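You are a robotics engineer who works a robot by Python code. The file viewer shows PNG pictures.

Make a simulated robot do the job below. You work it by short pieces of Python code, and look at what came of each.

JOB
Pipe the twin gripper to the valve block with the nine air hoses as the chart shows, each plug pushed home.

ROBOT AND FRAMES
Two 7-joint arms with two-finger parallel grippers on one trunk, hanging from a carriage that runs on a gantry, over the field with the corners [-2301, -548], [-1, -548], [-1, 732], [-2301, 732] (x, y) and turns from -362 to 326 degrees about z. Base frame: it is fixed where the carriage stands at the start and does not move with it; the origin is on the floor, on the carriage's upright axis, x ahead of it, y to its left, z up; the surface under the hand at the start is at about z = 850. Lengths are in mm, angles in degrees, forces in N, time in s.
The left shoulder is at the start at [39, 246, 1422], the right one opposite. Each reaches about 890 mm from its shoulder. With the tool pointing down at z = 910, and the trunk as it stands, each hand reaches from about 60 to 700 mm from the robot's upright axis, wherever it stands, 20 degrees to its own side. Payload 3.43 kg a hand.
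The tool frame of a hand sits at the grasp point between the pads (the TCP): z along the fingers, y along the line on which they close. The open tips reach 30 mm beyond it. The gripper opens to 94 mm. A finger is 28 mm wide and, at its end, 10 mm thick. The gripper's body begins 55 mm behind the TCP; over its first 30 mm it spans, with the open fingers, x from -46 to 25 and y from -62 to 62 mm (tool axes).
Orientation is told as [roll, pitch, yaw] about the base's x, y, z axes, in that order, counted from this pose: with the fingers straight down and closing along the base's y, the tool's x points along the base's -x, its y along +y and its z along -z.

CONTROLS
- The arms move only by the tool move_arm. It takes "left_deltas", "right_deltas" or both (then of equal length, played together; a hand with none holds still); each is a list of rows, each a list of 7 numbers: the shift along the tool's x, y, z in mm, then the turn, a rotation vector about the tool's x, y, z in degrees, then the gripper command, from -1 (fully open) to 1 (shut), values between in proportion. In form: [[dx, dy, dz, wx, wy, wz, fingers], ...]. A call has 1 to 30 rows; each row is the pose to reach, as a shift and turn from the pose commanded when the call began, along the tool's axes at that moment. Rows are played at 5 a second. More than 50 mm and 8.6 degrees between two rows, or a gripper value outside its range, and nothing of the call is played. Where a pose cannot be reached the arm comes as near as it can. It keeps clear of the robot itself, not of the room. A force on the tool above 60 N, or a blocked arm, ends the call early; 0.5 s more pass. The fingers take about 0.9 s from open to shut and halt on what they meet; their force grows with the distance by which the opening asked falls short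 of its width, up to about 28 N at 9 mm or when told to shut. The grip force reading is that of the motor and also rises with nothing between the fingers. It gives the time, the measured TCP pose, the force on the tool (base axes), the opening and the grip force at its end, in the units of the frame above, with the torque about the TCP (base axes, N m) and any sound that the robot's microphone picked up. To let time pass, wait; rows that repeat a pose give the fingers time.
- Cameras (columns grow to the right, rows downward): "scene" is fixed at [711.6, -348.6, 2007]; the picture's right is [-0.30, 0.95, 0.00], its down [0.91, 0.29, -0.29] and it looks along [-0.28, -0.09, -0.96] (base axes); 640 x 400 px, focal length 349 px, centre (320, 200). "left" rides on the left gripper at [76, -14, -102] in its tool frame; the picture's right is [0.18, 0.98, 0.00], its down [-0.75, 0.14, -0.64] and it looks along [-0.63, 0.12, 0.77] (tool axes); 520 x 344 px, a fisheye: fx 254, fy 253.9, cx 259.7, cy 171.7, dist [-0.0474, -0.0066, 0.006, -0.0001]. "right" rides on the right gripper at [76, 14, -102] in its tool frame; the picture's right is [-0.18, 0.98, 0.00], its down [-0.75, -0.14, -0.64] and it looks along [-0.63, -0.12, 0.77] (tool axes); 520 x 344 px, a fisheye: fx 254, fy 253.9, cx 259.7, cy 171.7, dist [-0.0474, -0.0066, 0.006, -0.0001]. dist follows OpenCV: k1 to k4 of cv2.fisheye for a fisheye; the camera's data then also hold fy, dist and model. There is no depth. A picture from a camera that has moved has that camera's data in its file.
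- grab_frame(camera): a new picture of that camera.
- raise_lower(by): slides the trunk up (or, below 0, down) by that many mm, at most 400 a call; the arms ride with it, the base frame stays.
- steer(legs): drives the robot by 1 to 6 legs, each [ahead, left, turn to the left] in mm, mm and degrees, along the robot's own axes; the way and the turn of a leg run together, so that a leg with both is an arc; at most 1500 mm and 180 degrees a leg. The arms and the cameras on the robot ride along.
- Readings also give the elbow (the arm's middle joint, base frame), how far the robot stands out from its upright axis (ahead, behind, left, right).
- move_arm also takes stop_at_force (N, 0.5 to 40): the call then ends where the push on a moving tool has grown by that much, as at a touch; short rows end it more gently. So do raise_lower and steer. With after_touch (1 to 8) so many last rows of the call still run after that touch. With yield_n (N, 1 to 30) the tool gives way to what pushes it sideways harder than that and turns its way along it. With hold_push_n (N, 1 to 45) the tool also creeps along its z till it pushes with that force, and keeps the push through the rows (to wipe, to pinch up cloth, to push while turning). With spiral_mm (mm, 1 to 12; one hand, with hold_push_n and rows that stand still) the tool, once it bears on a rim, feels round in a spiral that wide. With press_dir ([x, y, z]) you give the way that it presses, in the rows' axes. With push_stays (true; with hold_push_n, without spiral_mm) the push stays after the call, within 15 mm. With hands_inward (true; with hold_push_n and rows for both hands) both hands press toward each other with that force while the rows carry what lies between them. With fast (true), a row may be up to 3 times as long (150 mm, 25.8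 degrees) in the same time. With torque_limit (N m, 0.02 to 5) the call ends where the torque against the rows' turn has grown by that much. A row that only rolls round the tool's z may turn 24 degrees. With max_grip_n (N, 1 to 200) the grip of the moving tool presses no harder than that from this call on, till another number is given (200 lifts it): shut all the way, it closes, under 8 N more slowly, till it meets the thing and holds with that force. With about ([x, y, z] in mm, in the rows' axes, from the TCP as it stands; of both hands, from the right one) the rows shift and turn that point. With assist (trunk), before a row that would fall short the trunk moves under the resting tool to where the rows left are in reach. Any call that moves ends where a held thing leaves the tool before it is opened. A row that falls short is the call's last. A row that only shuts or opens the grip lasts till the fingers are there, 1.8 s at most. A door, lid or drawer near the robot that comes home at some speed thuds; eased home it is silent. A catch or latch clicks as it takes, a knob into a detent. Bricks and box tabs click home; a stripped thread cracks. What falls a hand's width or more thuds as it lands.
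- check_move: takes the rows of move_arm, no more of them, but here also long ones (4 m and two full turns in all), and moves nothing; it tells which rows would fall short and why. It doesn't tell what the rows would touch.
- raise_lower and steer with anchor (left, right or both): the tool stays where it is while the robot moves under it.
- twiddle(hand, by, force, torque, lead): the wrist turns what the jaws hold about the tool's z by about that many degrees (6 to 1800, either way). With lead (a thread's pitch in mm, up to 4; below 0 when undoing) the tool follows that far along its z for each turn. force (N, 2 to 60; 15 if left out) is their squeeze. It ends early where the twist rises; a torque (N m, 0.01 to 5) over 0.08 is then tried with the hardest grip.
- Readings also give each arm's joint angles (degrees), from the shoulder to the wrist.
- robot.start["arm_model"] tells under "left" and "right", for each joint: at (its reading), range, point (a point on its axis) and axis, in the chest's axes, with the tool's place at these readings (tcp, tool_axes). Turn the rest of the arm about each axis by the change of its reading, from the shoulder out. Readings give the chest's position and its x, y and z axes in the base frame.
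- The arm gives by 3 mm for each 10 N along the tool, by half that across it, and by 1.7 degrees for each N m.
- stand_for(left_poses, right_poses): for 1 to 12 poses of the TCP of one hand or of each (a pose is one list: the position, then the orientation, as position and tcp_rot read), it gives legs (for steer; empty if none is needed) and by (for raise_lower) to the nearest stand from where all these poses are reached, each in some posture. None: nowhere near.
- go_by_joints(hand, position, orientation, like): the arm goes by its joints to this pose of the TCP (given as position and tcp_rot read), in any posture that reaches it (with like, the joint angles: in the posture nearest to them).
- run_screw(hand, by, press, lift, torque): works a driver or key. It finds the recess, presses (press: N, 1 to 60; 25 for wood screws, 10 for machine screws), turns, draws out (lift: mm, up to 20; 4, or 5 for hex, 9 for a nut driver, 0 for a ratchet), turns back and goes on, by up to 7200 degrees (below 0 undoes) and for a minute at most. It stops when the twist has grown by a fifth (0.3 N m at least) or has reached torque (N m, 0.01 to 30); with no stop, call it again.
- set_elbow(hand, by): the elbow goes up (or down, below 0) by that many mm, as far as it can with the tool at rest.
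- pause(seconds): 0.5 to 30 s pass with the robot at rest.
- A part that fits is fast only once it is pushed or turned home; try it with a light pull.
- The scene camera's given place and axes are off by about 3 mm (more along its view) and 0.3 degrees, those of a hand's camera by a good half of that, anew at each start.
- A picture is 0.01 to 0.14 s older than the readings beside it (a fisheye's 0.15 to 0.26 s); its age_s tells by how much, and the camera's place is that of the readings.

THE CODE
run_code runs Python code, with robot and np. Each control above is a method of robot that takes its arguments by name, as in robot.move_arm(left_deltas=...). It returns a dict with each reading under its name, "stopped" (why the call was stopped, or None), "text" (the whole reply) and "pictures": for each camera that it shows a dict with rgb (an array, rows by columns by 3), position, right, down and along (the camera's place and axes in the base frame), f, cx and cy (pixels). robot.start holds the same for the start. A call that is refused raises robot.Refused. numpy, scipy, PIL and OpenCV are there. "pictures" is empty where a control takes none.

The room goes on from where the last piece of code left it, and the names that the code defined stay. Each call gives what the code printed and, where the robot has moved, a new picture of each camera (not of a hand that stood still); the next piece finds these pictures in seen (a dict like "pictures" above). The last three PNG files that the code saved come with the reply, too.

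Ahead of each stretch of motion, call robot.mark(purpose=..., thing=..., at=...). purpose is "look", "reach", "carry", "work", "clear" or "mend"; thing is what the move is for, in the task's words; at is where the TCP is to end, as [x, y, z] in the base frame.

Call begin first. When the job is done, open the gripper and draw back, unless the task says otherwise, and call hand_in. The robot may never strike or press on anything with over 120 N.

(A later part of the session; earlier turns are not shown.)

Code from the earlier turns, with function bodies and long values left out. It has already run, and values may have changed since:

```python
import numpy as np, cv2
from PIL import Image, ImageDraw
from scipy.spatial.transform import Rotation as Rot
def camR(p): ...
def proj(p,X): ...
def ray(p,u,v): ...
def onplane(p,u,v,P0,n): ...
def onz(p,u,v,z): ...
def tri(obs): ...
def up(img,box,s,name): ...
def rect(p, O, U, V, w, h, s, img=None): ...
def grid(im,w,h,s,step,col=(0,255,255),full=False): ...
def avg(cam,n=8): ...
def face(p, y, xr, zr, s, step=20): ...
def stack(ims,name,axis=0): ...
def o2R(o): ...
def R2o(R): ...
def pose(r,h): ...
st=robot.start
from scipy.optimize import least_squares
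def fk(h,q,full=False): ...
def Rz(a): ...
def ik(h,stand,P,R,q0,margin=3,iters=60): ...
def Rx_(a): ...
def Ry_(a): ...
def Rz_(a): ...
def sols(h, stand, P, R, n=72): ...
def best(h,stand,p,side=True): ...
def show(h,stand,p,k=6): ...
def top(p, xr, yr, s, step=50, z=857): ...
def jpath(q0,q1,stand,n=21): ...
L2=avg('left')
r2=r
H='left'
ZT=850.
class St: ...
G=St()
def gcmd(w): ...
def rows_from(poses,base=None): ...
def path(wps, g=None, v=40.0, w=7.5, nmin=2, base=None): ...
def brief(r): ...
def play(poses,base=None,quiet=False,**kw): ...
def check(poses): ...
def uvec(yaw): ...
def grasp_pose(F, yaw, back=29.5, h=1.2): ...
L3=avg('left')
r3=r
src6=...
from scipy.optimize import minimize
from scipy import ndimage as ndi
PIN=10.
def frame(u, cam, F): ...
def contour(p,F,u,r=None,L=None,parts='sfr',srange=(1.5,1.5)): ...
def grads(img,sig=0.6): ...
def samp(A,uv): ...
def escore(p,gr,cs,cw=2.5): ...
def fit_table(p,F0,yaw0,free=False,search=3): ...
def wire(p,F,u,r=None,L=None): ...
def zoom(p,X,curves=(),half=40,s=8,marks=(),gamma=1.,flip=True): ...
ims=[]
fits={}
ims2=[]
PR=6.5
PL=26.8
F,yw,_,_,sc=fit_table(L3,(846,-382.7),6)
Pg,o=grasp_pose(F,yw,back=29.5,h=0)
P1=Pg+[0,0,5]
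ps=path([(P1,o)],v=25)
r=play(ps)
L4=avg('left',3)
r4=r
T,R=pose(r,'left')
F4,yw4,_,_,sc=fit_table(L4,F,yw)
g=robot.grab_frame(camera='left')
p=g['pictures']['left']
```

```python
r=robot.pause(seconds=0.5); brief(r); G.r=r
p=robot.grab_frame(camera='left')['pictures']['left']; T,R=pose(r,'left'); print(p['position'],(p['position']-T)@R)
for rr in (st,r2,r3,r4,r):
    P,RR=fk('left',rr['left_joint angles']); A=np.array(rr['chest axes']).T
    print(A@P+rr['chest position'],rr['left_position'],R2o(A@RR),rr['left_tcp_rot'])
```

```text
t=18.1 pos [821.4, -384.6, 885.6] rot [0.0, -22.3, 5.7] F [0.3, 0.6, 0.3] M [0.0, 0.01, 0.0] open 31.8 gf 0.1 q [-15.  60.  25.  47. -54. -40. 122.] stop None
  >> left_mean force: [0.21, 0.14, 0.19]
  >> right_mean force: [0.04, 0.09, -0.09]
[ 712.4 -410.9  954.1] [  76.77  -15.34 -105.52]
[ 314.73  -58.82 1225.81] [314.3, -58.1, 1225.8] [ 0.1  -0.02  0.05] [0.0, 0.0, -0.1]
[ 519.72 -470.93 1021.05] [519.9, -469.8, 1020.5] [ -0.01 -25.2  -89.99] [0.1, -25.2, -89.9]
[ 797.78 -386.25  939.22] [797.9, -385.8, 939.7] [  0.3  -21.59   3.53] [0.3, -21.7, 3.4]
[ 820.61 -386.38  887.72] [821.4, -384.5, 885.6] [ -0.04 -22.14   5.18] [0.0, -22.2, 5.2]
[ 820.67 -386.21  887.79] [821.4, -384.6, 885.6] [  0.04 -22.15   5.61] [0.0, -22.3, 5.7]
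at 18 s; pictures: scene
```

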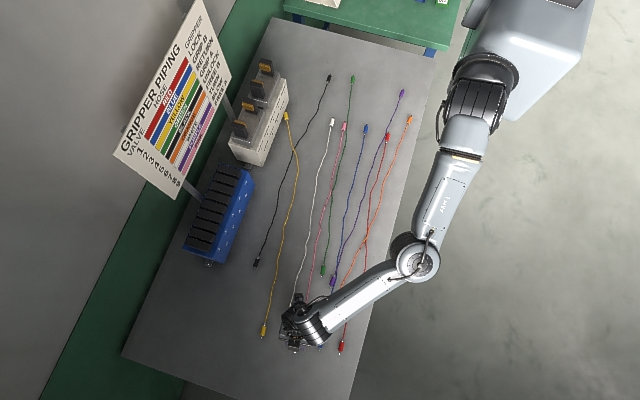

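```python
src7=r'''
CT=np.array([76.,-14,-102])
_c=np.array([[0.1843,0.9829,0.0],[-0.7535,0.1413,-0.6421],[-0.6311,0.1183,0.7666]]); _u,_,_v=np.linalg.svd(_c); CR=_u@_v
def srcs(r,p=None):
    T,R=pose(r,H); P,RR=fk(H,r[H+'_joint angles']); A=np.array(r['chest axes']).T
    out=[(T,R),(A@P+r['chest position'],A@RR)]
    if p is not None:
        Rc=(CR.T@camR(p)).T; Rc=Rot.from_matrix(Rc).as_matrix(); out.append((np.asarray(p['position'])-Rc@CT,Rc))
    return out
def fuse(L,w):
    w=np.array(w[:len(L)],float); w/=w.sum()
    return sum(a*l[0] for a,l in zip(w,L)),Rot.from_matrix(np.array([l[1] for l in L])).mean(w).as_matrix()
def snap(n=3):
    # averaged hand picture, placed by the fused tool pose
    p=avg(H,n); L=srcs(G.r,p); G.est=fuse(L,[.7,1.2,1.]); G.L=L
    T,R=G.est; q=dict(p); q['raw']=(p['position'],camR(p)); q['position']=T+R@CT; A=CR@R.T
    q['right'],q['down'],q['along']=A; q['tool']=G.est; G.p=q; G.log.append((G.r['clock'],q,L,G.cmd)); return q
def play(poses,quiet=False,**kw):
    assert len(poses)<=30,len(poses)
    rows=rows_from(poses,G.est)
    r=robot.move_arm(**{H+'_deltas':rows},**kw); G.r=r; G.g=poses[-1][2]
    if G.cmd is not None and not r['stopped'] and not kw:
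        T,R=G.cmd; G.cmd=(T+R@np.array(rows[-1][:3]),R@Rot.from_rotvec(np.radians(rows[-1][3:6])).as_matrix())
    else: G.cmd=None
    snap()
    if not quiet: brief(r); print('   est',G.est[0],R2o(G.est[1]),'dev',[np.round(l[0]-G.est[0],1).tolist() for l in G.L])
    return r
_path=path
def path(wps,**kw):
    kw.setdefault('base',G.est); return _path(wps,**kw)
def check(poses):
    r=robot.check_move(**{H+'_deltas':rows_from(poses,G.est)}); print('check:',r['text']); return r
def brief(r):
    print('t=%.1f'%r['clock'],'pos',r[H+'_position'],'rot',r[H+'_tcp_rot'],'F',r[H+'_contact_force'],'M',r[H+'_wrist_torque'],'open',r[H+'_opening'],'gf',r[H+'_gripper_force'],'q',np.round(r[H+'_joint angles']),'stop',r['stopped'])
    keys=set(robot.start.keys())
    for ln in r['text'].split('\n'):
        if ln.split(':')[0] not in keys and 'joints allow' not in ln and 'right_mean' not in ln: print('  >>',ln)
'''
open('lib.py','a').write(src7); exec(src7)
G.cmd=None; p=snap(); print(G.est[0],R2o(G.est[1]))
F,yw,_,_,sc=fit_table(p,F4,5.5); print(F,yw)
Pg,o=grasp_pose(F,yw,back=29.5,h=0); Pg=Pg+0.9*uvec(yw+90); print(Pg)
T=G.est[0]; R=o2R(o)
ps=[(np.r_[Pg[:2],T[2]-1.0*k],R,G.g) for k in range(1,10)]
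r=play(ps,stop_at_force=2.5)
```

```text
[ 820.38 -385.81  887.43] [  0.02 -22.18   5.65]
[ 845.17 -383.23  856.5 ] 5.962105353446518
[ 817.47 -385.22  883.06]
t=20.1 pos [816.8, -385.2, 883.4] rot [0.0, -22.2, 5.7] F [-0.5, 0.4, 0.7] M [0.01, -0.01, -0.04] open 31.9 gf 0.1 q [-15.  59.  25.  48. -53. -40. 123.] stop stopped in row 8 (left hand): the force on the tool changed by as much as was asked; the commanded pose now lies on the row's line, as far along as the tool got
  >> stopped in row 8 (left hand): the force on the tool changed by as much as was asked; the commanded pose now lies on the row's line, as far along as the tool got
   est [ 816.84 -385.69  883.53] [  0.   -22.13   5.7 ] dev [[-0.0, 0.5, -0.1], [0.2, 0.5, -0.4], [-0.2, -1.0, 0.6]]
at 20 s; pictures: scene, left
```

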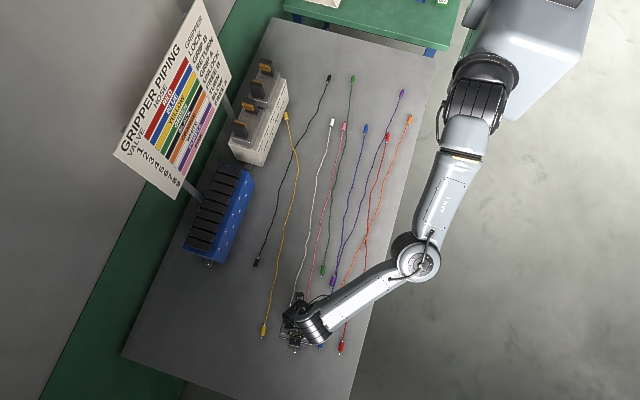

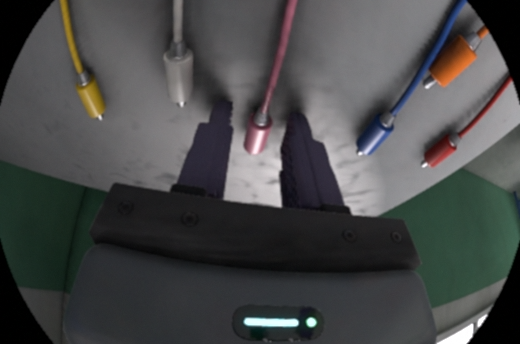

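```python
p=G.p; F,yw,_,_,sc=fit_table(p,F,6); T,R=G.est; print(F,yw,'in tool',(F-T)@R, 'C back',(F-(T+R@[14,0,30]))@uvec(yw))
z0=zoom(p,F-13*uvec(yw),wire(p,F,uvec(yw)),half=45,s=7)
r=play([(T+[0,0,0.5],R,1.0)]*1+[(T+[0,0,0.5],R,1.0)])
p=G.p; F,yw,_,_,sc=fit_table(p,F,6); T,R=G.est; print(F,yw,'in tool',(F-T)@R, 'C back',(F-(T+R@[14,0,30]))@uvec(yw))
stack([z0,zoom(p,F-13*uvec(yw),wire(p,F,uvec(yw)),half=45,s=7)],'a.png',1)
```

```text
[ 845.78 -383.78  856.5 ] 5.937251177299164 in tool [-16.67  -0.97  35.95] C back 30.64522879926096
t=21.1 pos [816.8, -385.2, 883.4] rot [0.0, -22.2, 5.7] F [-0.1, 0.3, -1.4] M [0.01, -0.01, -0.05] open 12.0 gf 28.2 q [-15.  59.  25.  48. -53. -40. 123.] stop None
   est [ 816.84 -385.69  883.53] [ -0.   -22.13   5.7 ] dev [[-0.0, 0.5, -0.1], [0.2, 0.5, -0.4], [-0.2, -1.0, 0.6]]
[ 848.38 -386.74  856.5 ] 7.2995308075885985 in tool [-18.79  -4.17  36.82] C back 32.81679005299854
at 21 s; pictures: scene, left, a.png
```

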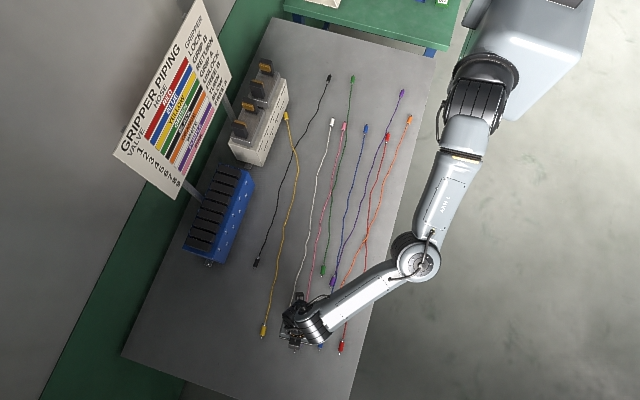

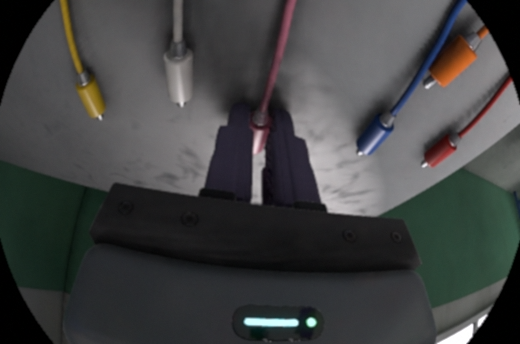

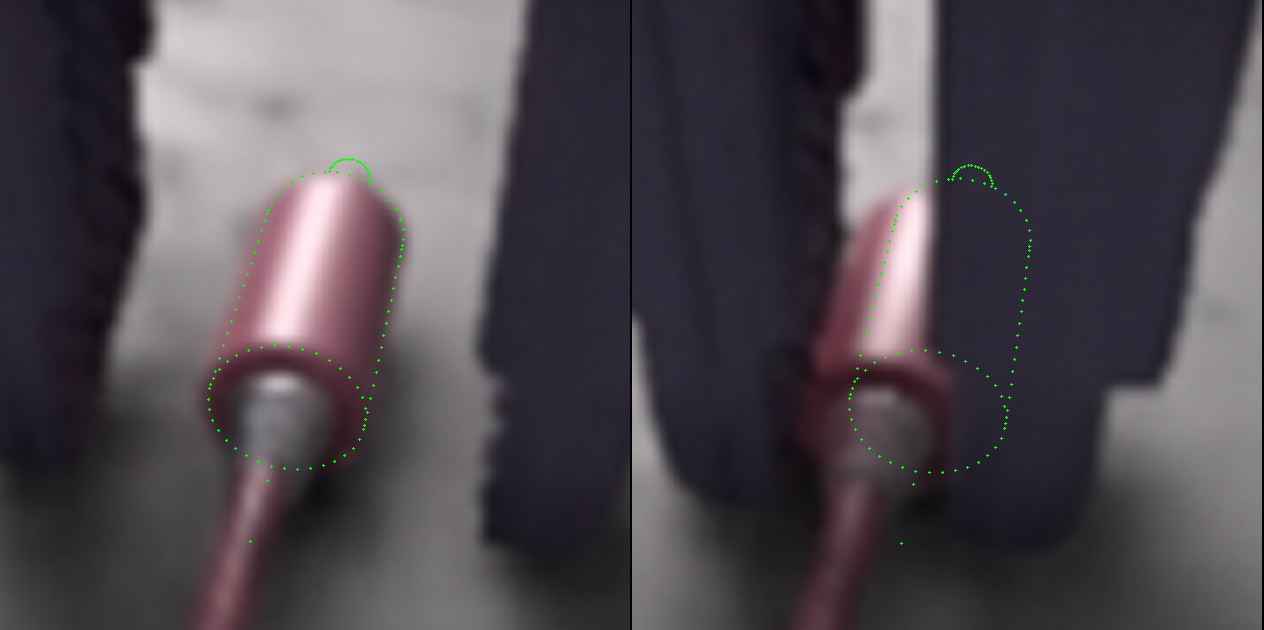

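```python
src8=r'''
def ins_pose(hole,gap,dp=0.):
    # gap: distance of the sleeve's front from the face; the plug is held level along -y
    ut=G.ut; pit=-np.degrees(np.arctan2(ut[2],-ut[0])); o=[0,pit,-90]; R=o2R(o)
    return np.asarray(hole,float)+[0,gap,0]-R@G.Ft,o
'''
open('lib.py','a').write(src8); exec(src8)
G.Ft=np.array([-16.67,-0.9,35.95]); G.ut=np.array([-np.cos(np.radians(22.15)),0,np.sin(np.radians(22.15))]); G.pick=G.p
YF=-685.3
VAL={1:(638.3,941),2:(582.4,941),3:(526.5,941),4:(470.6,941),5:(414.7,941),6:(610.2,889.5),7:(554.3,889.5),8:(498.4,889.5),9:(442.5,889.5)}
hole=np.array([VAL[9][0],YF,VAL[9][1]])
P,o=ins_pose(hole,35); T=G.est[0]
ps=path([(T+[-5,-3,45],[0,-22,3]),([640,-480,1010],[0,-22,-45]),(P+[15,35,15],[0,-22,-86]),(P,o)],v=38); print(len(ps),P); 
robot.mark(purpose='carry',thing='pink hose plug to valve port 9',at=P.tolist())
c=check(ps)
if 'every row' in c['text']: r=play(ps)
p=G.p; T,R=G.est
stack([zoom(G.pick,G.pick['tool'][0]+G.pick['tool'][1]@G.Ft,wire(G.pick,G.pick['tool'][0]+G.pick['tool'][1]@G.Ft,G.pick['tool'][1]@G.ut),half=45,s=7),zoom(p,T+R@G.Ft,wire(p,T+R@G.Ft,R@G.ut),half=45,s=7,marks=[hole])],'a.png',1)
face(p,YF,(370,640),(840,1000),5,10).save('b.png')
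```

```text
17 [ 443.4  -621.31  916.51]
check: every row is in reach
t=25.0 pos [444.4, -619.8, 916.7] rot [-0.1, -22.0, -90.1] F [1.1, -0.1, -0.5] M [0.0, 0.0, 0.01] open 12.0 gf 28.0 q [  7.  59. -14.  90. -58. -32.  86.] stop None
   est [ 444.49 -620.06  917.54] [ -0.05 -22.07 -90.05] dev [[-0.1, 0.3, -0.8], [0.3, 0.4, -0.4], [-0.3, -0.6, 1.1]]
at 25 s; pictures: scene, left, a.png, b.png
```

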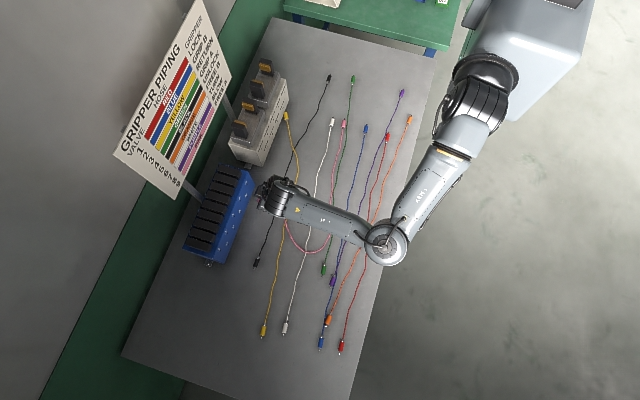

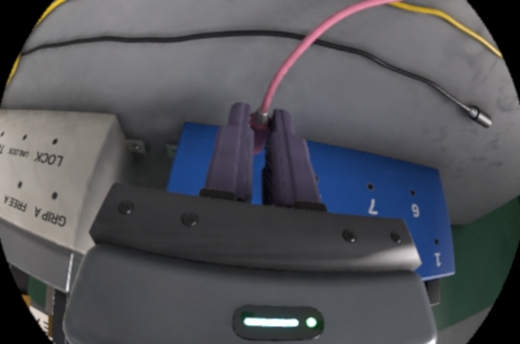

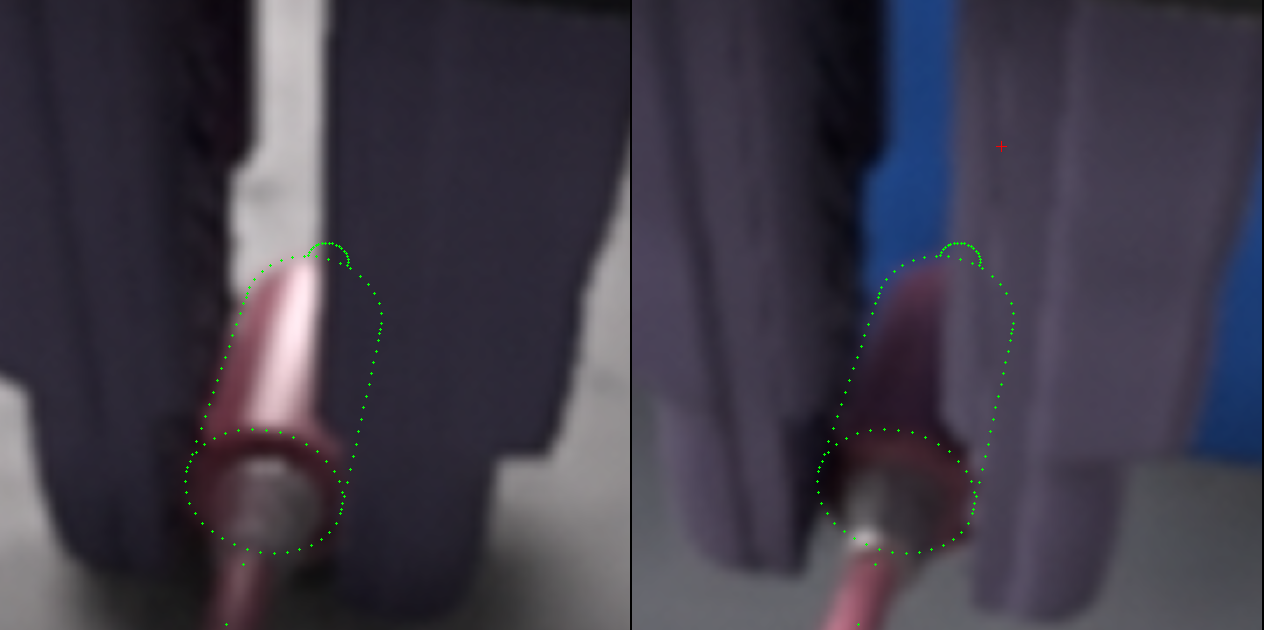

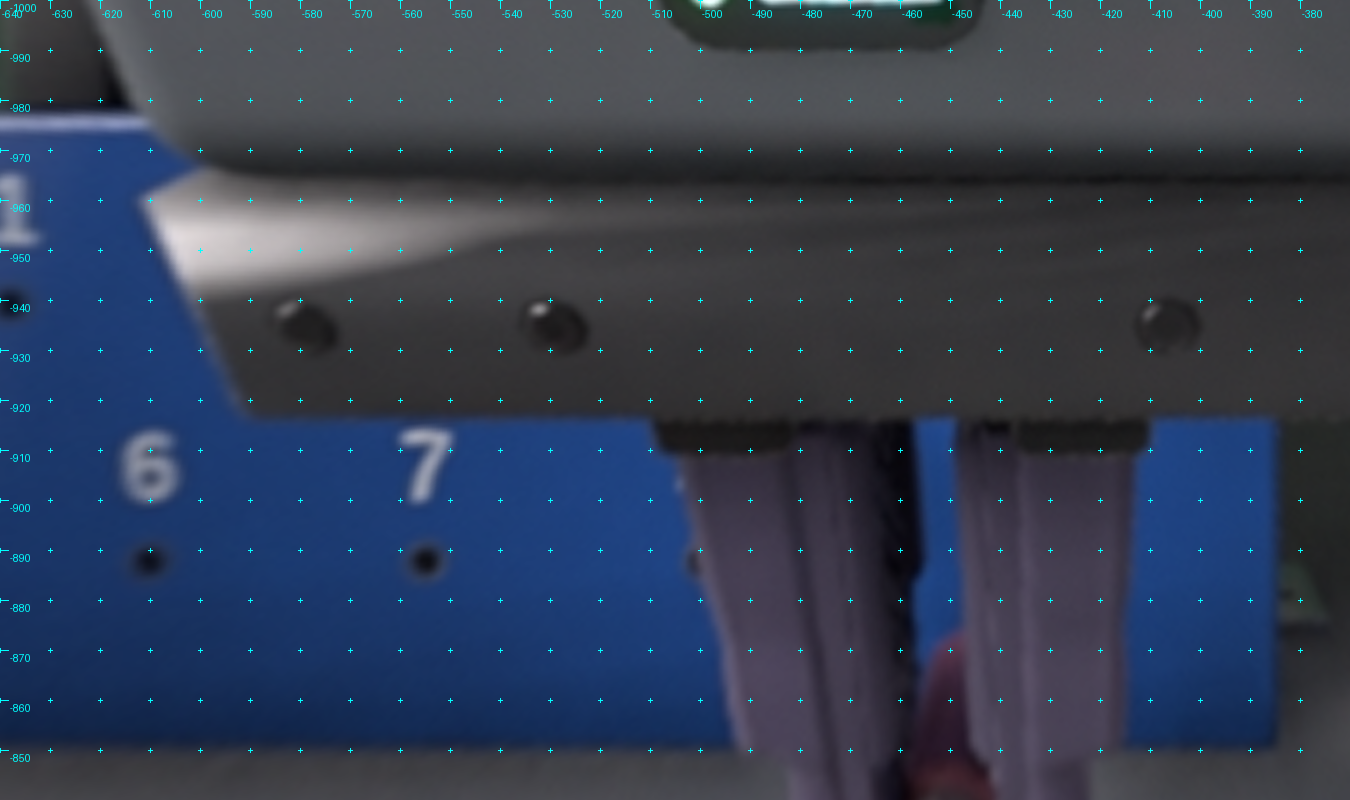

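```python
src9=r'''
GN=['GRIP A','FREE A','GRIP B','FREE B','BLOW','LOCK','UNLOCK','TURN','RETURN']
GEO=dict(xv=526.5,xg=168.3,yv=-685.3,yg=-685.3,px=55.8,zl=889.3,zu=941.)
def holepos(n,g=None):
    g=GEO if g is None else g
    if isinstance(n,str): i=GN.index(n); xc,y=g['xg'],g['yg']
    else: i=n-1; xc,y=g['xv'],g['yv']
    return np.array([xc+(2-i)*g['px'],y,g['zu']]) if i<5 else np.array([xc+(6.5-i)*g['px'],y,g['zl']])
ALLH=list(range(1,10))+GN
def find_hole(p,X,win=7.):
    s=5; im=rect(p,X,[1,0,0],[0,0,1],(-12,12.01),(-12,12.01),s).astype(float)
    uv=proj(p,X)
    if not(4<uv[0]<515 and 4<uv[1]<339): return None
    if (X-p['position'])@p['along']<=0: return None
    gch=im.max(2); sm=ndi.gaussian_filter(gch,1.2*s); a=(np.arange(gch.shape[0])/s-12); A,B=np.meshgrid(a,a)
    m=np.hypot(A,B)<win-2; k=np.argmin(np.where(m,sm,1e9)); c=np.array([A.flat[k],B.flat[k]])
    for it in range(4):
        d=np.hypot(A-c[0],B-c[1]); ring=(d>5.5)&(d<7.5)
        M=np.c_[np.ones(ring.sum()),A[ring],B[ring]]; co=np.linalg.lstsq(M,gch[ring],rcond=None)[0]
        bg=co[0]+co[1]*A+co[2]*B; dk=1-gch/np.maximum(bg,1); dep=dk[d<1.5].mean()
        w=np.clip(dk-0.3*dep,0,None)*(d<5.5)
        if w.sum()<=0: return None
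        c=np.array([(w*A).sum(),(w*B).sum()])/w.sum()
    rough=np.std(dk[ring]); col=im[ring].mean(0)
    if dep<0.25 or rough>0.05 or np.hypot(*c)>win-2: return None
    return proj(p,X+[c[0],0,c[1]]),c,dep,rough,col
def holes_in(p,maxd=480,verbose=False):
    out={}
    for n in ALLH:
        X=holepos(n)
        if np.linalg.norm(X-p['position'])>maxd: continue
        h=find_hole(p,X)
        if h is None: continue
        col=h[4]
        if isinstance(n,str) and (np.ptp(col)>0.25*col.max() or col.mean()<55): continue
        if not isinstance(n,str) and col[2]<1.6*col[0]: continue
        out[n]=h[0]
        if verbose: print('   ',n,h[1],round(h[2],2),round(h[3],3))
    return out
def shifted(p,d):
    # the picture with its tool pose changed by d (mm, degrees; base axes, about the TCP)
    q=dict(p); T,R=p['tool']; Q=Rot.from_rotvec(np.radians(d[3:6])).as_matrix()
    q['position']=T+d[:3]+Q@(p['position']-T); q['right'],q['down'],q['along']=camR(p)@Q.T; q['tool']=(T+d[:3],Q@R); return q
def placed(p,r):
    T,R=fuse(srcs(r,p),[.7,1.2,1.]); q=dict(p); q['position']=T+R@CT; q['right'],q['down'],q['along']=CR@R.T; q['tool']=(T,R); return q
def bundle(views,verbose=True):
    keys=list(GEO); x0=np.r_[[GEO[k] for k in keys],np.zeros(3),np.zeros(6*len(views))]; nk=len(keys)
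    def res(x):
        g=dict(zip(keys,x)); out=[x[nk:nk+3]/0.17,[(g['yv']-g['yg'])/0.3]]
        for i,(p,hs) in enumerate(views):
            d=x[nk+3+6*i:nk+9+6*i]; q=shifted(p,d); R=q['tool'][1]
            A=camR(q)@Rot.from_rotvec(R@np.radians(x[nk:nk+3])).as_matrix().T; q['right'],q['down'],q['along']=A
            out+= [d[:3]/0.6,d[3:]/0.12]
            for n,uv in hs.items(): out.append((proj(q,holepos(n,g))-uv)/0.15)
        return np.concatenate(out)
    o=least_squares(res,x0,loss='soft_l1',f_scale=2.); sd=np.sqrt(np.diag(np.linalg.inv(o.jac.T@o.jac)))
    if verbose:
        print({k:(round(o.x[i],2),round(sd[i],2)) for i,k in enumerate(keys)},'mount rot',o.x[nk:nk+3],'rms',round(np.sqrt(np.mean(o.fun**2)),2))
        print(o.x[nk+3:].reshape(-1,6))
    return dict(zip(keys,o.x)),o.x[nk:nk+3],o.x[nk+3:].reshape(-1,6)
'''
open('lib.py','a').write(src9); exec(src9)
V2=placed(L2,r2); V5=G.p
views=[]
for p in (V2,V5):
    print('view'); views.append((p,holes_in(p,600,True)))
g,mr,ds=bundle(views)
stack([face(V5,YF,(20,340),(840,1000),4,10),face(V2,YF,(380,700),(840,1000),4,10)],'a.png')
```

```text
view
    1 [ 0.39 -0.46] 0.48 0.017
    2 [ 0.37 -0.15] 0.55 0.017
    3 [0.31 0.1 ] 0.55 0.016
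    4 [0.33 0.21] 0.57 0.015
    6 [ 0.13 -0.46] 0.49 0.019
    7 [ 0.09 -0.21] 0.52 0.018
    8 [0.03 0.07] 0.5 0.019
    9 [0.09 0.12] 0.5 0.017
    GRIP A [-0.02  0.98] 0.61 0.017
    FREE A [0.22 1.19] 0.54 0.019
    GRIP B [0.37 1.41] 0.47 0.026
    FREE B [0.57 1.59] 0.39 0.034
    BLOW [0.87 1.82] 0.28 0.033
    LOCK [-0.01  0.96] 0.51 0.019
    UNLOCK [0.1  1.13] 0.46 0.025
    TURN [0.25 1.33] 0.39 0.025
    RETURN [0.42 1.49] 0.3 0.031
view
    1 [-0.09 -1.77] 0.64 0.02
    6 [-0.03 -1.52] 0.65 0.017
    7 [ 0.5  -1.44] 0.76 0.013
    GRIP A [ 1.24 -1.36] 0.69 0.009
    FREE A [ 1.17 -1.31] 0.66 0.015
    LOCK [ 1.31 -1.31] 0.73 0.01
    UNLOCK [ 1.28 -1.33] 0.63 0.015
{'xv': (np.float64(527.78), np.float64(0.66)), 'xg': (np.float64(167.28), np.float64(1.59)), 'yv': (np.float64(-686.91), np.float64(1.27)), 'yg': (np.float64(-686.92), np.float64(1.28)), 'px': (np.float64(56.1), np.float64(0.27)), 'zl': (np.float64(887.19), np.float64(0.98)), 'zu': (np.float64(939.35), np.float64(0.81))} mount rot [-0.1   0.06  0.03] rms 0.35
[[ 0.6  -0.01 -0.44  0.04 -0.09 -0.06]
 [-0.6   0.01  0.44 -0.    0.03  0.07]]
at 25 s; pictures: a.png
```

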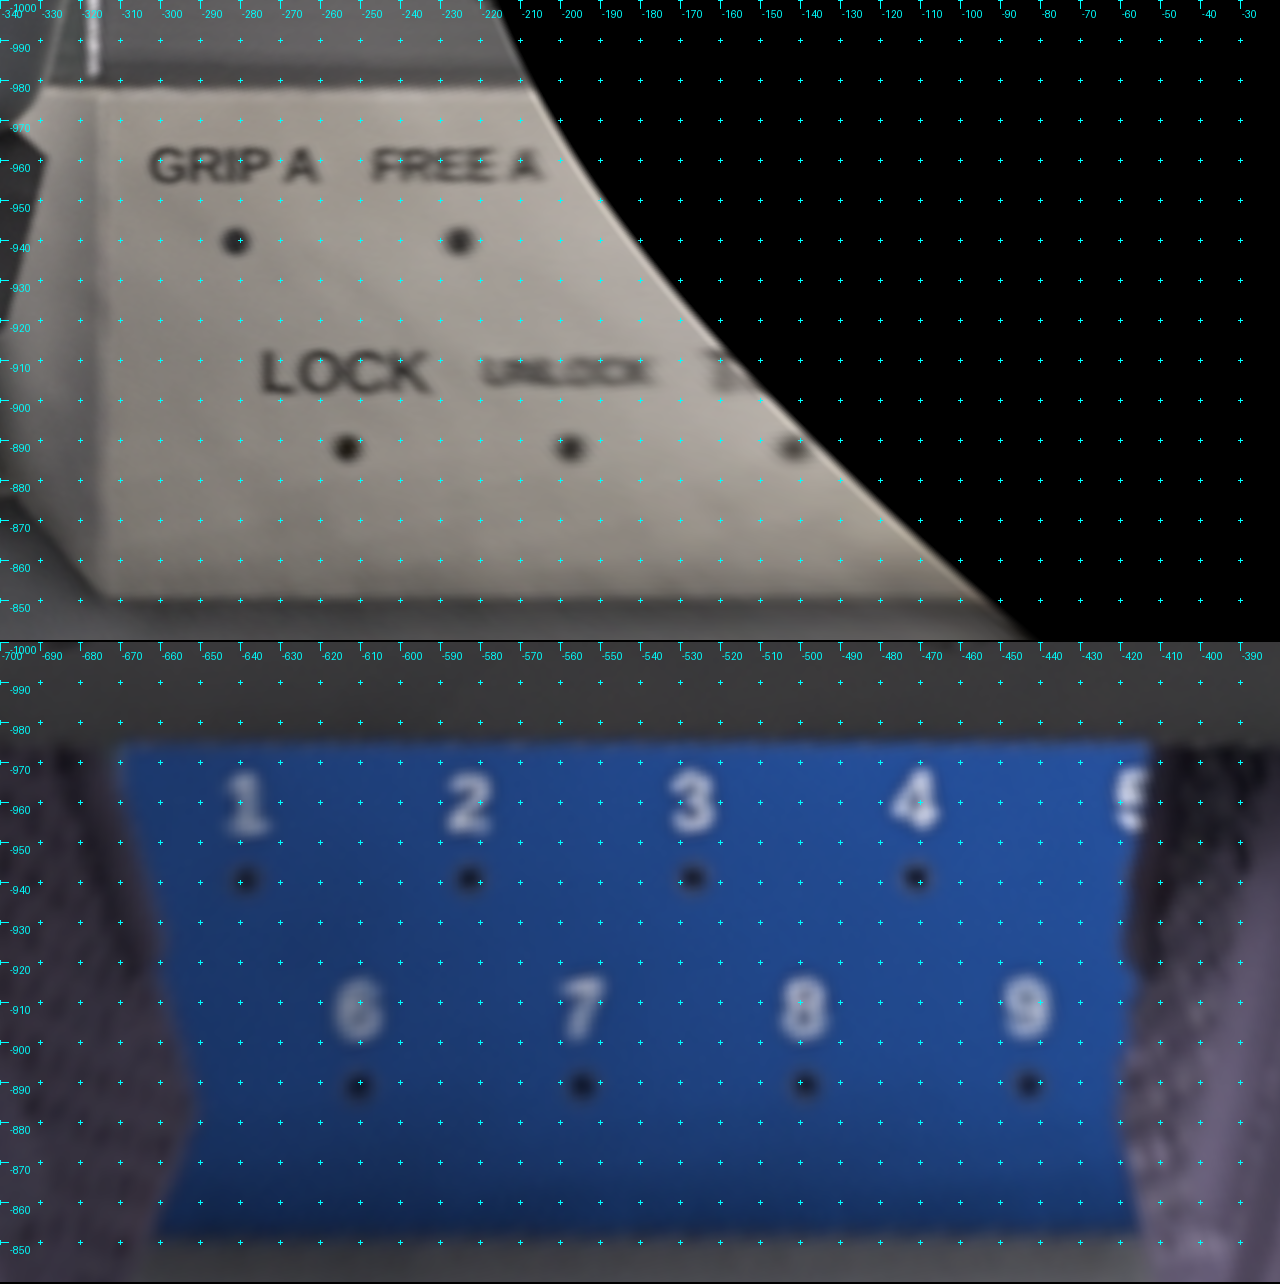

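```python
src10=r'''
def bundle(views,verbose=True,px=56.,dz=52.):
    keys=list(GEO); x0=np.r_[[GEO[k] for k in keys],np.zeros(3),np.zeros(6*len(views))]; nk=len(keys)
    def res(x):
        g=dict(zip(keys,x)); out=[x[nk:nk+3]/0.17,[(g['yv']-g['yg'])/0.2,(g['px']-px)/0.02,(g['zu']-g['zl']-dz)/0.1]]
        for i,(p,hs) in enumerate(views):
            d=x[nk+3+6*i:nk+9+6*i]; q=shifted(p,d); R=q['tool'][1]
            A=camR(q)@Rot.from_rotvec(R@np.radians(x[nk:nk+3])).as_matrix().T; q['right'],q['down'],q['along']=A
            out+= [d[:3]/0.6,d[3:]/0.12]
            for n,uv in hs.items(): out.append((proj(q,holepos(n,g))-uv)/0.15)
        return np.concatenate(out)
    o=least_squares(res,x0,loss='soft_l1',f_scale=2.); sd=np.sqrt(np.diag(np.linalg.inv(o.jac.T@o.jac)))
    if verbose:
        print({k:(round(float(o.x[i]),2),round(float(sd[i]),2)) for i,k in enumerate(keys)},'mount rot',o.x[nk:nk+3],'rms',round(np.sqrt(np.mean(o.fun**2)),2))
    return dict(zip(keys,map(float,o.x))),o.x[nk:nk+3],o.x[nk+3:].reshape(-1,6)
def locate(verbose=True):
    p=G.p; hs=holes_in(p,420); hs={k:v for k,v in hs.items() if k not in G.done}
    def res(d):
        q=shifted(p,d); return np.concatenate([d[:3]/0.7,d[3:]/0.15]+[(proj(q,holepos(n))-uv)/0.15 for n,uv in hs.items()])
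    o=least_squares(res,np.zeros(6),loss='soft_l1',f_scale=2.)
    q=shifted(p,o.x); G.raw=p; G.hs=hs; G.loc=q; G.est=q['tool']
    if verbose: print('   located by',list(hs),'shift',o.x,'res',np.round(np.abs(o.fun[6:]).max()*0.15,2) if hs else None)
    return q
def tipstate(n):
    T,R=G.est; F=T+R@G.Ft; u=R@G.ut; h=holepos(n); tip=F+PIN*u
    print('   pin tip - hole',tip-h,' sleeve gap %.1f'%(F-h)[1],' u',np.round(u,3).tolist()); return tip-h
def inhand(half=40,s=7,gamma=.7,marks=()):
    p=G.p; T,R=p['tool']; return zoom(p,T+R@G.Ft,wire(p,T+R@G.Ft,R@G.ut),half=half,s=s,gamma=gamma,marks=marks)
'''
open('lib.py','a').write(src10); exec(src10); G.done=set()
g,mr,ds=bundle(views); GEO.update(g)
locate(); tipstate(9)
P,o=ins_pose(holepos(9),13.5)
robot.mark(purpose='work',thing='push the pink plug into valve port 9',at=ins_pose(holepos(9),0)[0].tolist())
r=play(path([(P,o)],v=10)); locate(); tipstate(9); views.append((G.raw,G.hs))
stack([inhand(marks=[holepos(9)])],'a.png')
```

```text
{'xv': (527.67, 0.6), 'xg': (167.85, 0.69), 'yv': (-686.47, 0.56), 'yg': (-686.48, 0.57), 'px': (56.0, 0.02), 'zl': (887.53, 0.72), 'zu': (939.56, 0.7)} mount rot [-0.1   0.05  0.03] rms 0.35
   located by [1, 6, 7, 'GRIP A', 'FREE A', 'LOCK', 'UNLOCK'] shift [-0.39  0.19  0.44  0.02 -0.07  0.08] res 0.07
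   pin tip - hole [-0.45 27.66  3.37]  sleeve gap 37.7  u [0.0, -1.0, -0.002]
t=26.5 pos [446.1, -644.7, 913.6] rot [0.0, -22.1, -90.0] F [0.9, 0.4, -1.4] M [0.01, -0.02, -0.02] open 12.0 gf 28.4 q [ 13.  56. -16.  84. -59. -33.  82.] stop None
   est [ 445.18 -644.47  913.72] [  0.01 -22.1  -89.99] dev [[0.9, -0.2, -0.1], [0.3, 0.6, -0.7], [-1.0, -0.6, 1.0]]
   located by [1, 6, 7, 8, 'GRIP A', 'FREE A', 'LOCK', 'UNLOCK'] shift [-0.17  0.66  0.28  0.07 -0.08  0.14] res 0.07
   pin tip - hole [ 0.59  3.72 -0.62]  sleeve gap 13.7  u [0.003, -1.0, -0.002]
at 26 s; pictures: scene, left, a.png
```

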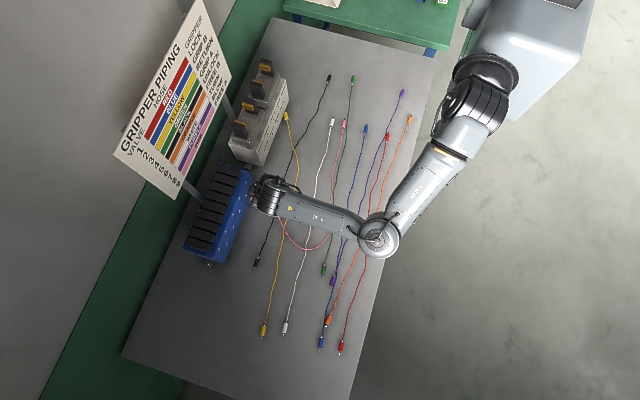

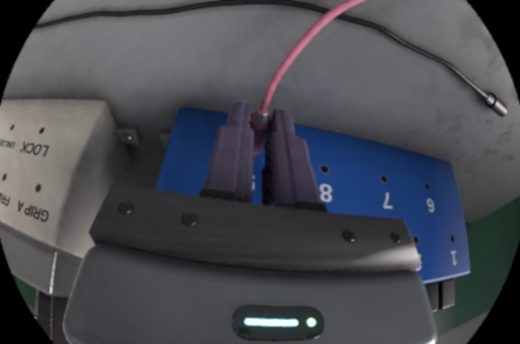

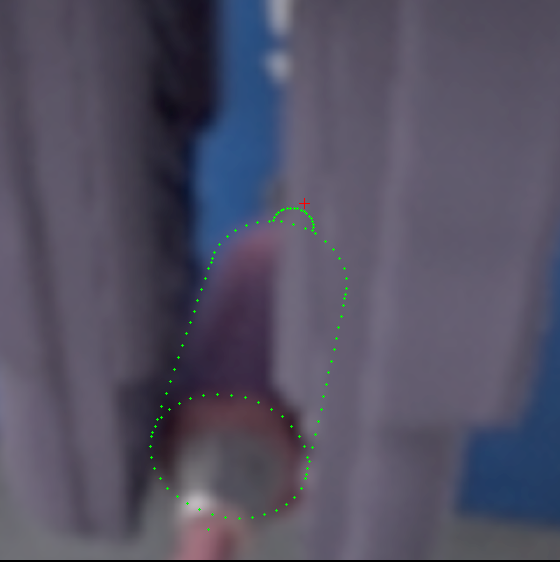

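```python
def push_rows(n,gaps,off=(0,0,0)):
    out=[]
    for gp in gaps:
        P,o=ins_pose(holepos(n)+off,gp); out.append((P,o2R(o),1.0))
    return out
r=play(push_rows(9,np.arange(12.5,-1.1,-1.0)),stop_at_force=6); locate(); tipstate(9)
stack([inhand(marks=[holepos(9)])],'a.png')
```

```text
t=29.0 pos [445.4, -651.1, 913.7] rot [0.0, -22.1, -89.7] F [2.2, 2.3, 0.5] M [0.04, 0.01, 0.08] open 12.0 gf 27.7 q [ 14.  55. -17.  82. -59. -33.  82.] stop stopped in row 10 (left hand): the force on the tool changed by as much as was asked; the commanded pose now lies on the row's line, as far along as the tool got
  >> stopped in row 10 (left hand): the force on the tool changed by as much as was asked; the commanded pose now lies on the row's line, as far along as the tool got
   est [ 445.11 -651.11  914.37] [  0.04 -22.13 -89.75] dev [[0.3, 0.0, -0.7], [0.2, 0.6, -0.6], [-0.4, -0.8, 1.2]]
   located by [1, 2, 6, 7, 8, 'GRIP A', 'LOCK', 'UNLOCK'] shift [-0.03  0.42 -0.39  0.07 -0.08  0.13] res 0.04
   pin tip - hole [ 0.84 -3.18 -0.62]  sleeve gap 6.8  u [0.007, -1.0, -0.002]
at 29 s; pictures: scene, left, a.png
```

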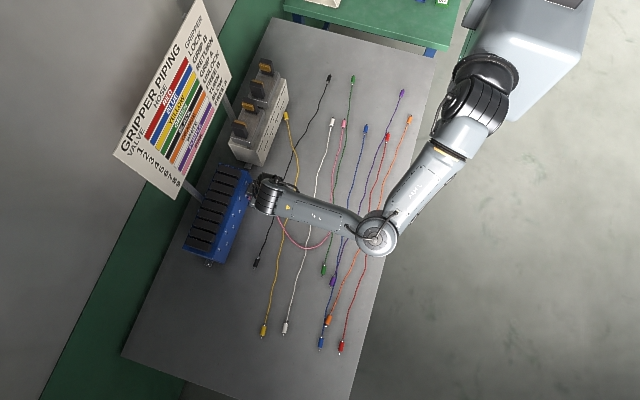

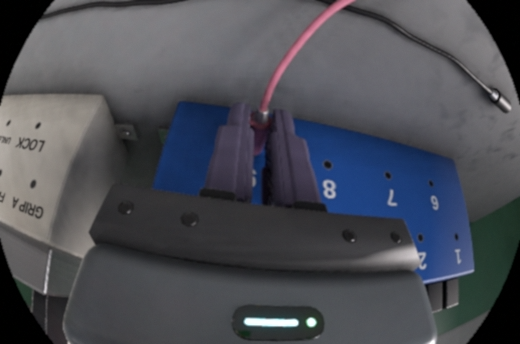

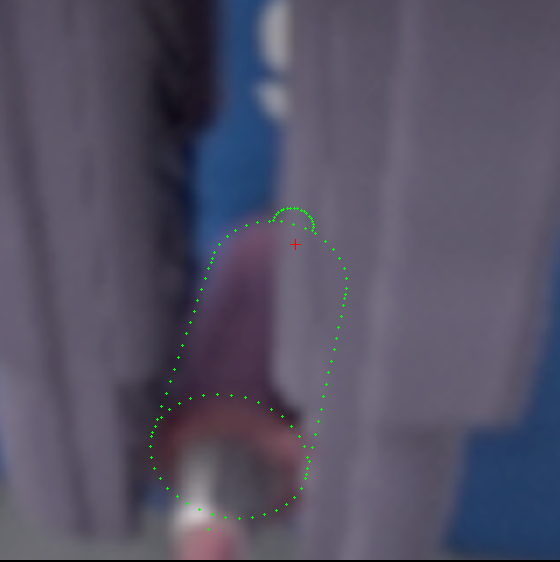

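```python
def crop(p,box=(235,95,290,170),s=12,gamma=.6):
    x0,y0,x1,y1=box; im=cv2.resize(p['rgb'][y0:y1,x0:x1],None,fx=s,fy=s,interpolation=cv2.INTER_CUBIC)
    im=(255*np.clip(im/255.*1.3,0,1)**gamma).astype(np.uint8)[::-1,::-1].copy()
    for k in range(0,im.shape[0],5*s): im[k,::6]=(0,255,0)
    return im
pa=G.log[-2][1]; pb=avg('left',10)
stack([crop(G.pick,s=9),crop(pa,s=9),crop(pb,s=9)],'a.png',1)
stack([zoom(G.p,holepos(8),half=12,s=20,gamma=.6),zoom(G.p,holepos(7),half=12,s=20,gamma=.6),zoom(G.p,holepos('LOCK'),half=12,s=20,gamma=.8)],'b.png',1)
face(G.loc,GEO['yv'],(480,520),(870,915),20,5).save('c.png')
```

```text
at 29 s; pictures: a.png, b.png, c.png
```

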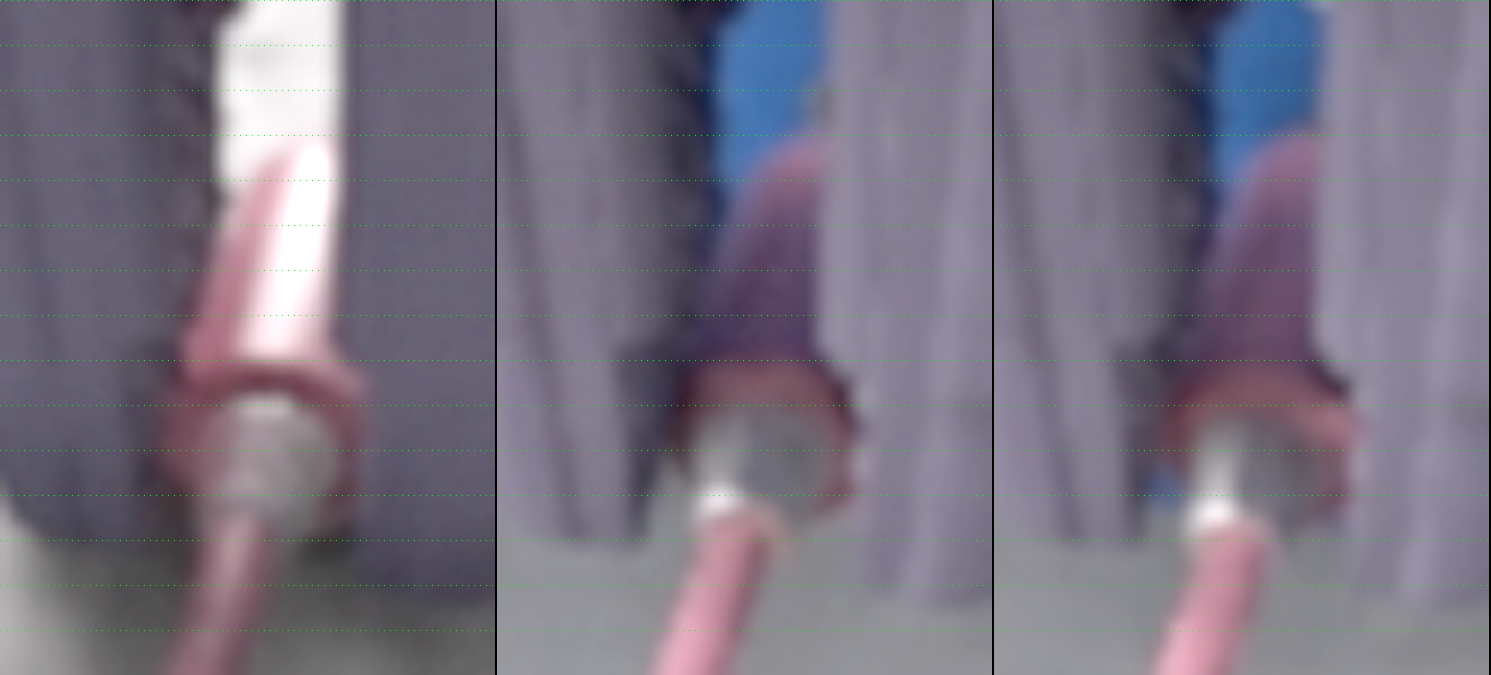

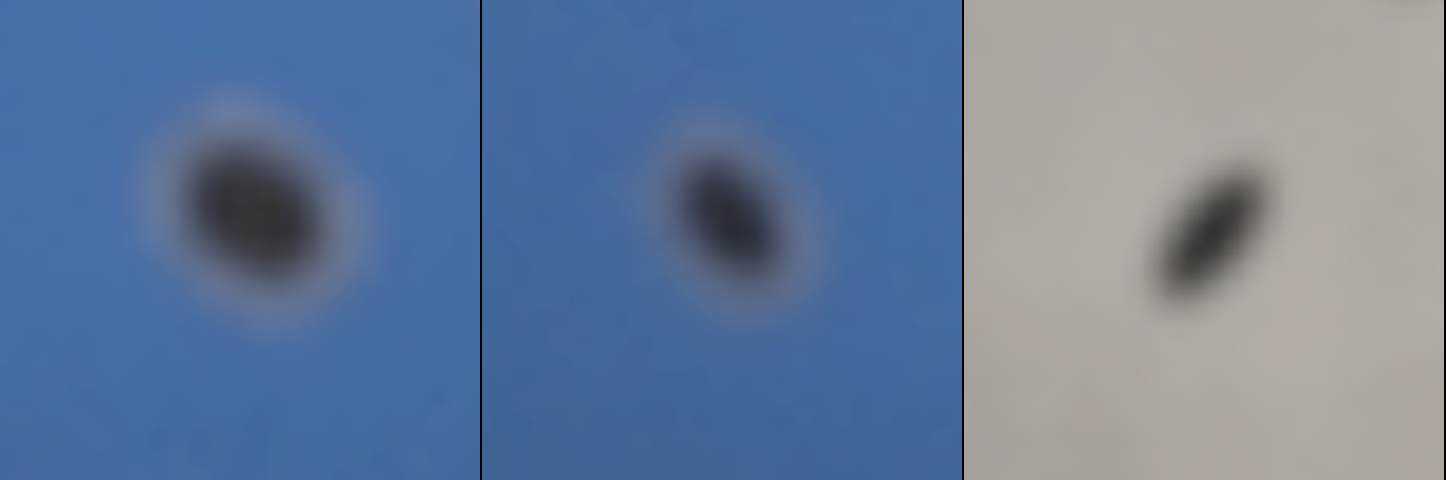

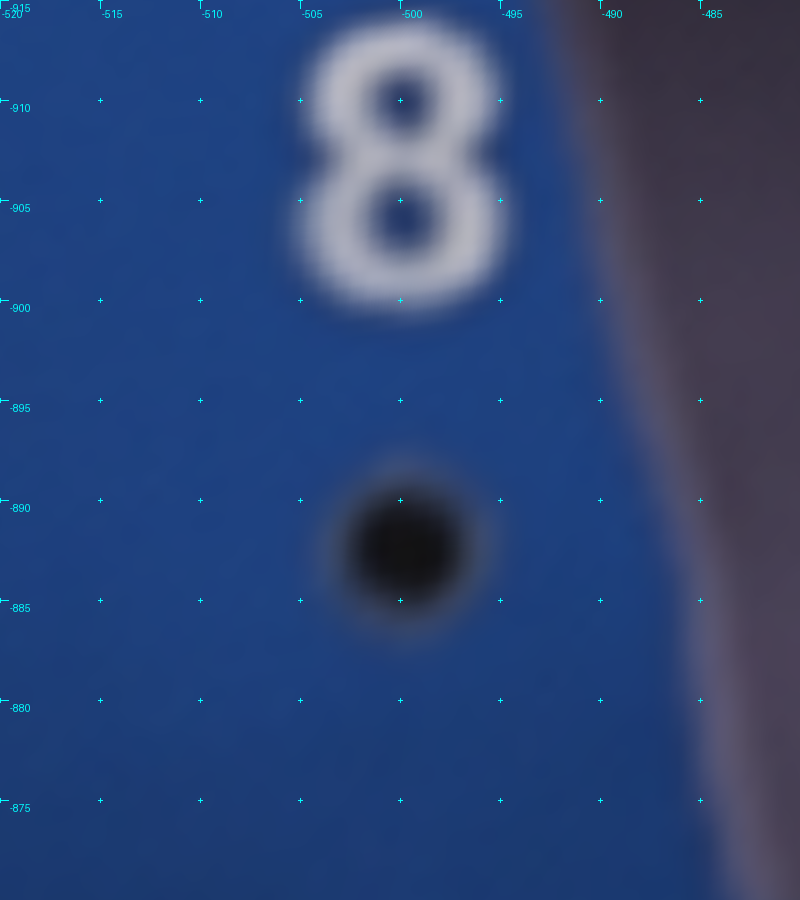

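```python
r=play(push_rows(9,[7,6.5,6,5,4,3,2,1,0,-1,-2,-2],off=(1.2,0,0.8)),stop_at_force=15); locate(); tipstate(9)
stack([crop(pa,s=9),crop(pb,s=9),crop(G.p,s=9)],'a.png',1)
```

```text
t=31.5 pos [445.3, -653.8, 914.7] rot [-0.2, -22.0, -90.2] F [0.7, 10.5, 2.2] M [0.19, -0.02, 0.02] open 12.0 gf 27.9 q [ 16.  55. -17.  81. -60. -33.  80.] stop None
   est [ 445.03 -653.73  914.8 ] [ -0.15 -22.01 -90.26] dev [[0.3, -0.1, -0.1], [-0.5, -0.0, -0.5], [0.4, 0.1, 0.7]]
   located by [1, 2, 6, 7, 8, 'GRIP A', 'LOCK', 'UNLOCK'] shift [ 0.49 -0.21 -0.32  0.08 -0.07  0.13] res 0.09
   pin tip - hole [ 0.79 -6.36 -0.21]  sleeve gap 3.6  u [-0.003, -1.0, -0.004]
at 32 s; pictures: scene, left, a.png
```

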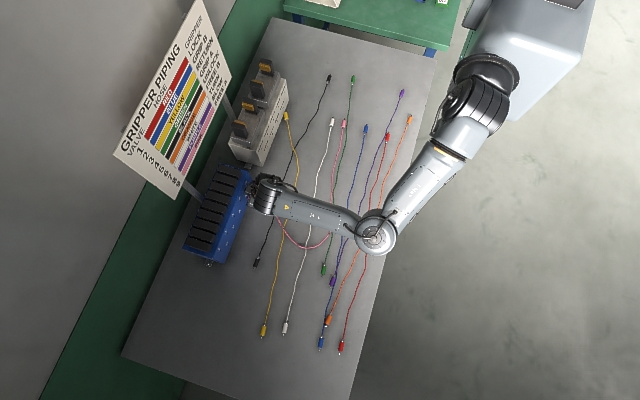

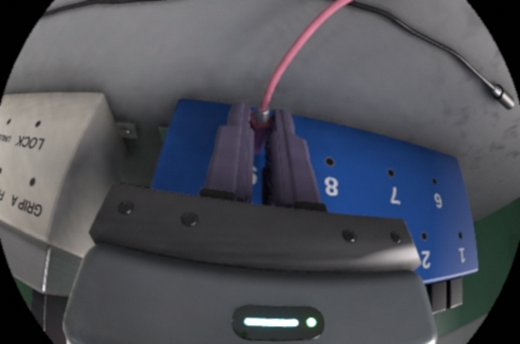

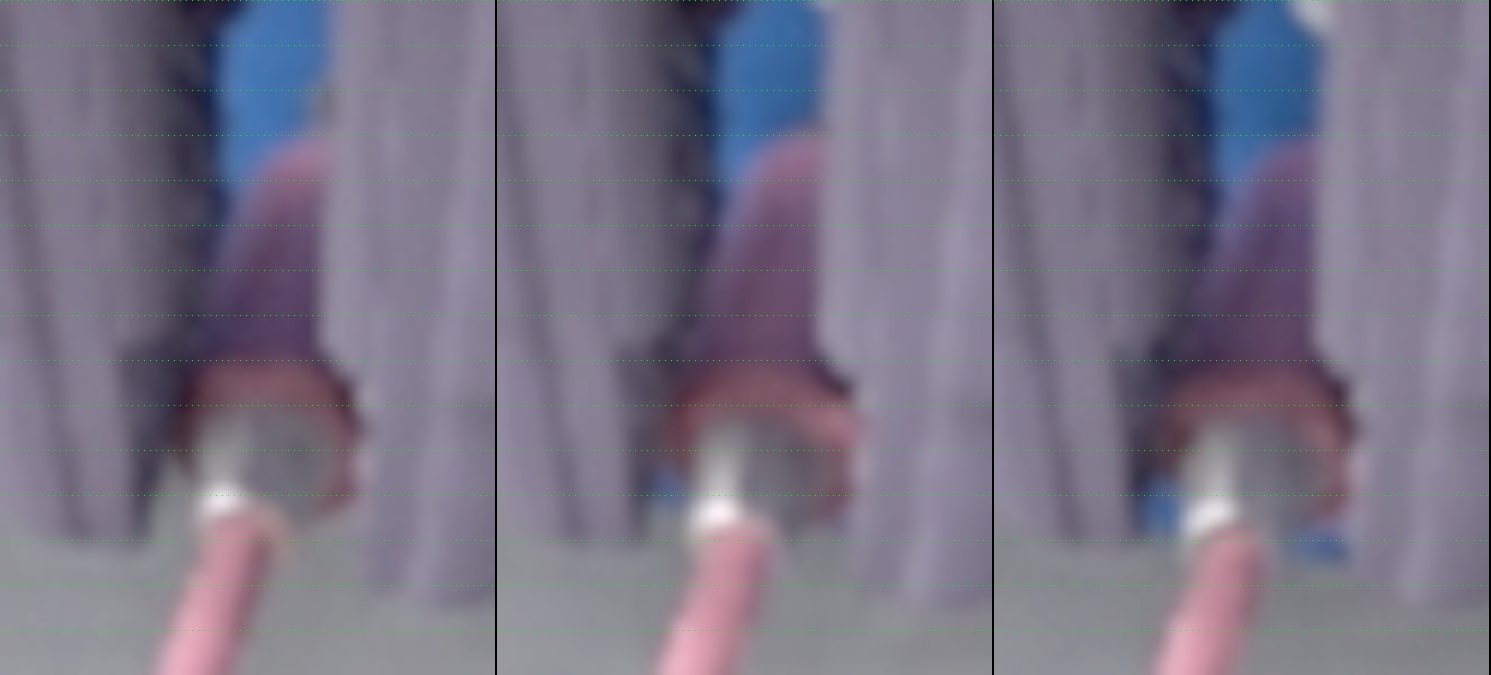

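```python
def rel(ds,g=1.0):
    T,R=G.est; return [(T+np.asarray(d,float),R,g) for d in ds]
r=play(rel([[0,-k,0] for k in (1,2,3,4,5,6,6)]),stop_at_force=13); locate(); tipstate(9)
pc=G.log[-2][1]
stack([crop(pa,s=9),crop(pc,s=9),crop(G.p,s=9)],'a.png',1)
```

```text
t=33.1 pos [444.7, -660.1, 914.8] rot [-0.3, -22.0, -90.2] F [2.1, 13.1, 3.2] M [0.22, -0.01, 0.02] open 12.0 gf 27.8 q [ 17.  54. -18.  80. -60. -33.  80.] stop None
  >> heard: snap
   est [ 444.84 -659.85  914.7 ] [ -0.16 -21.93 -90.22] dev [[-0.1, -0.3, 0.1], [-0.0, 0.3, -0.3], [0.2, -0.2, 0.3]]
   located by [1, 2, 6, 7, 8, 'GRIP A', 'LOCK', 'UNLOCK'] shift [ 0.6   0.32 -0.47  0.1  -0.11  0.19] res 0.09
   pin tip - hole [  0.78 -11.9   -0.52]  sleeve gap -1.9  u [-0.002, -1.0, -0.006]
at 33 s; pictures: scene, left, a.png
```

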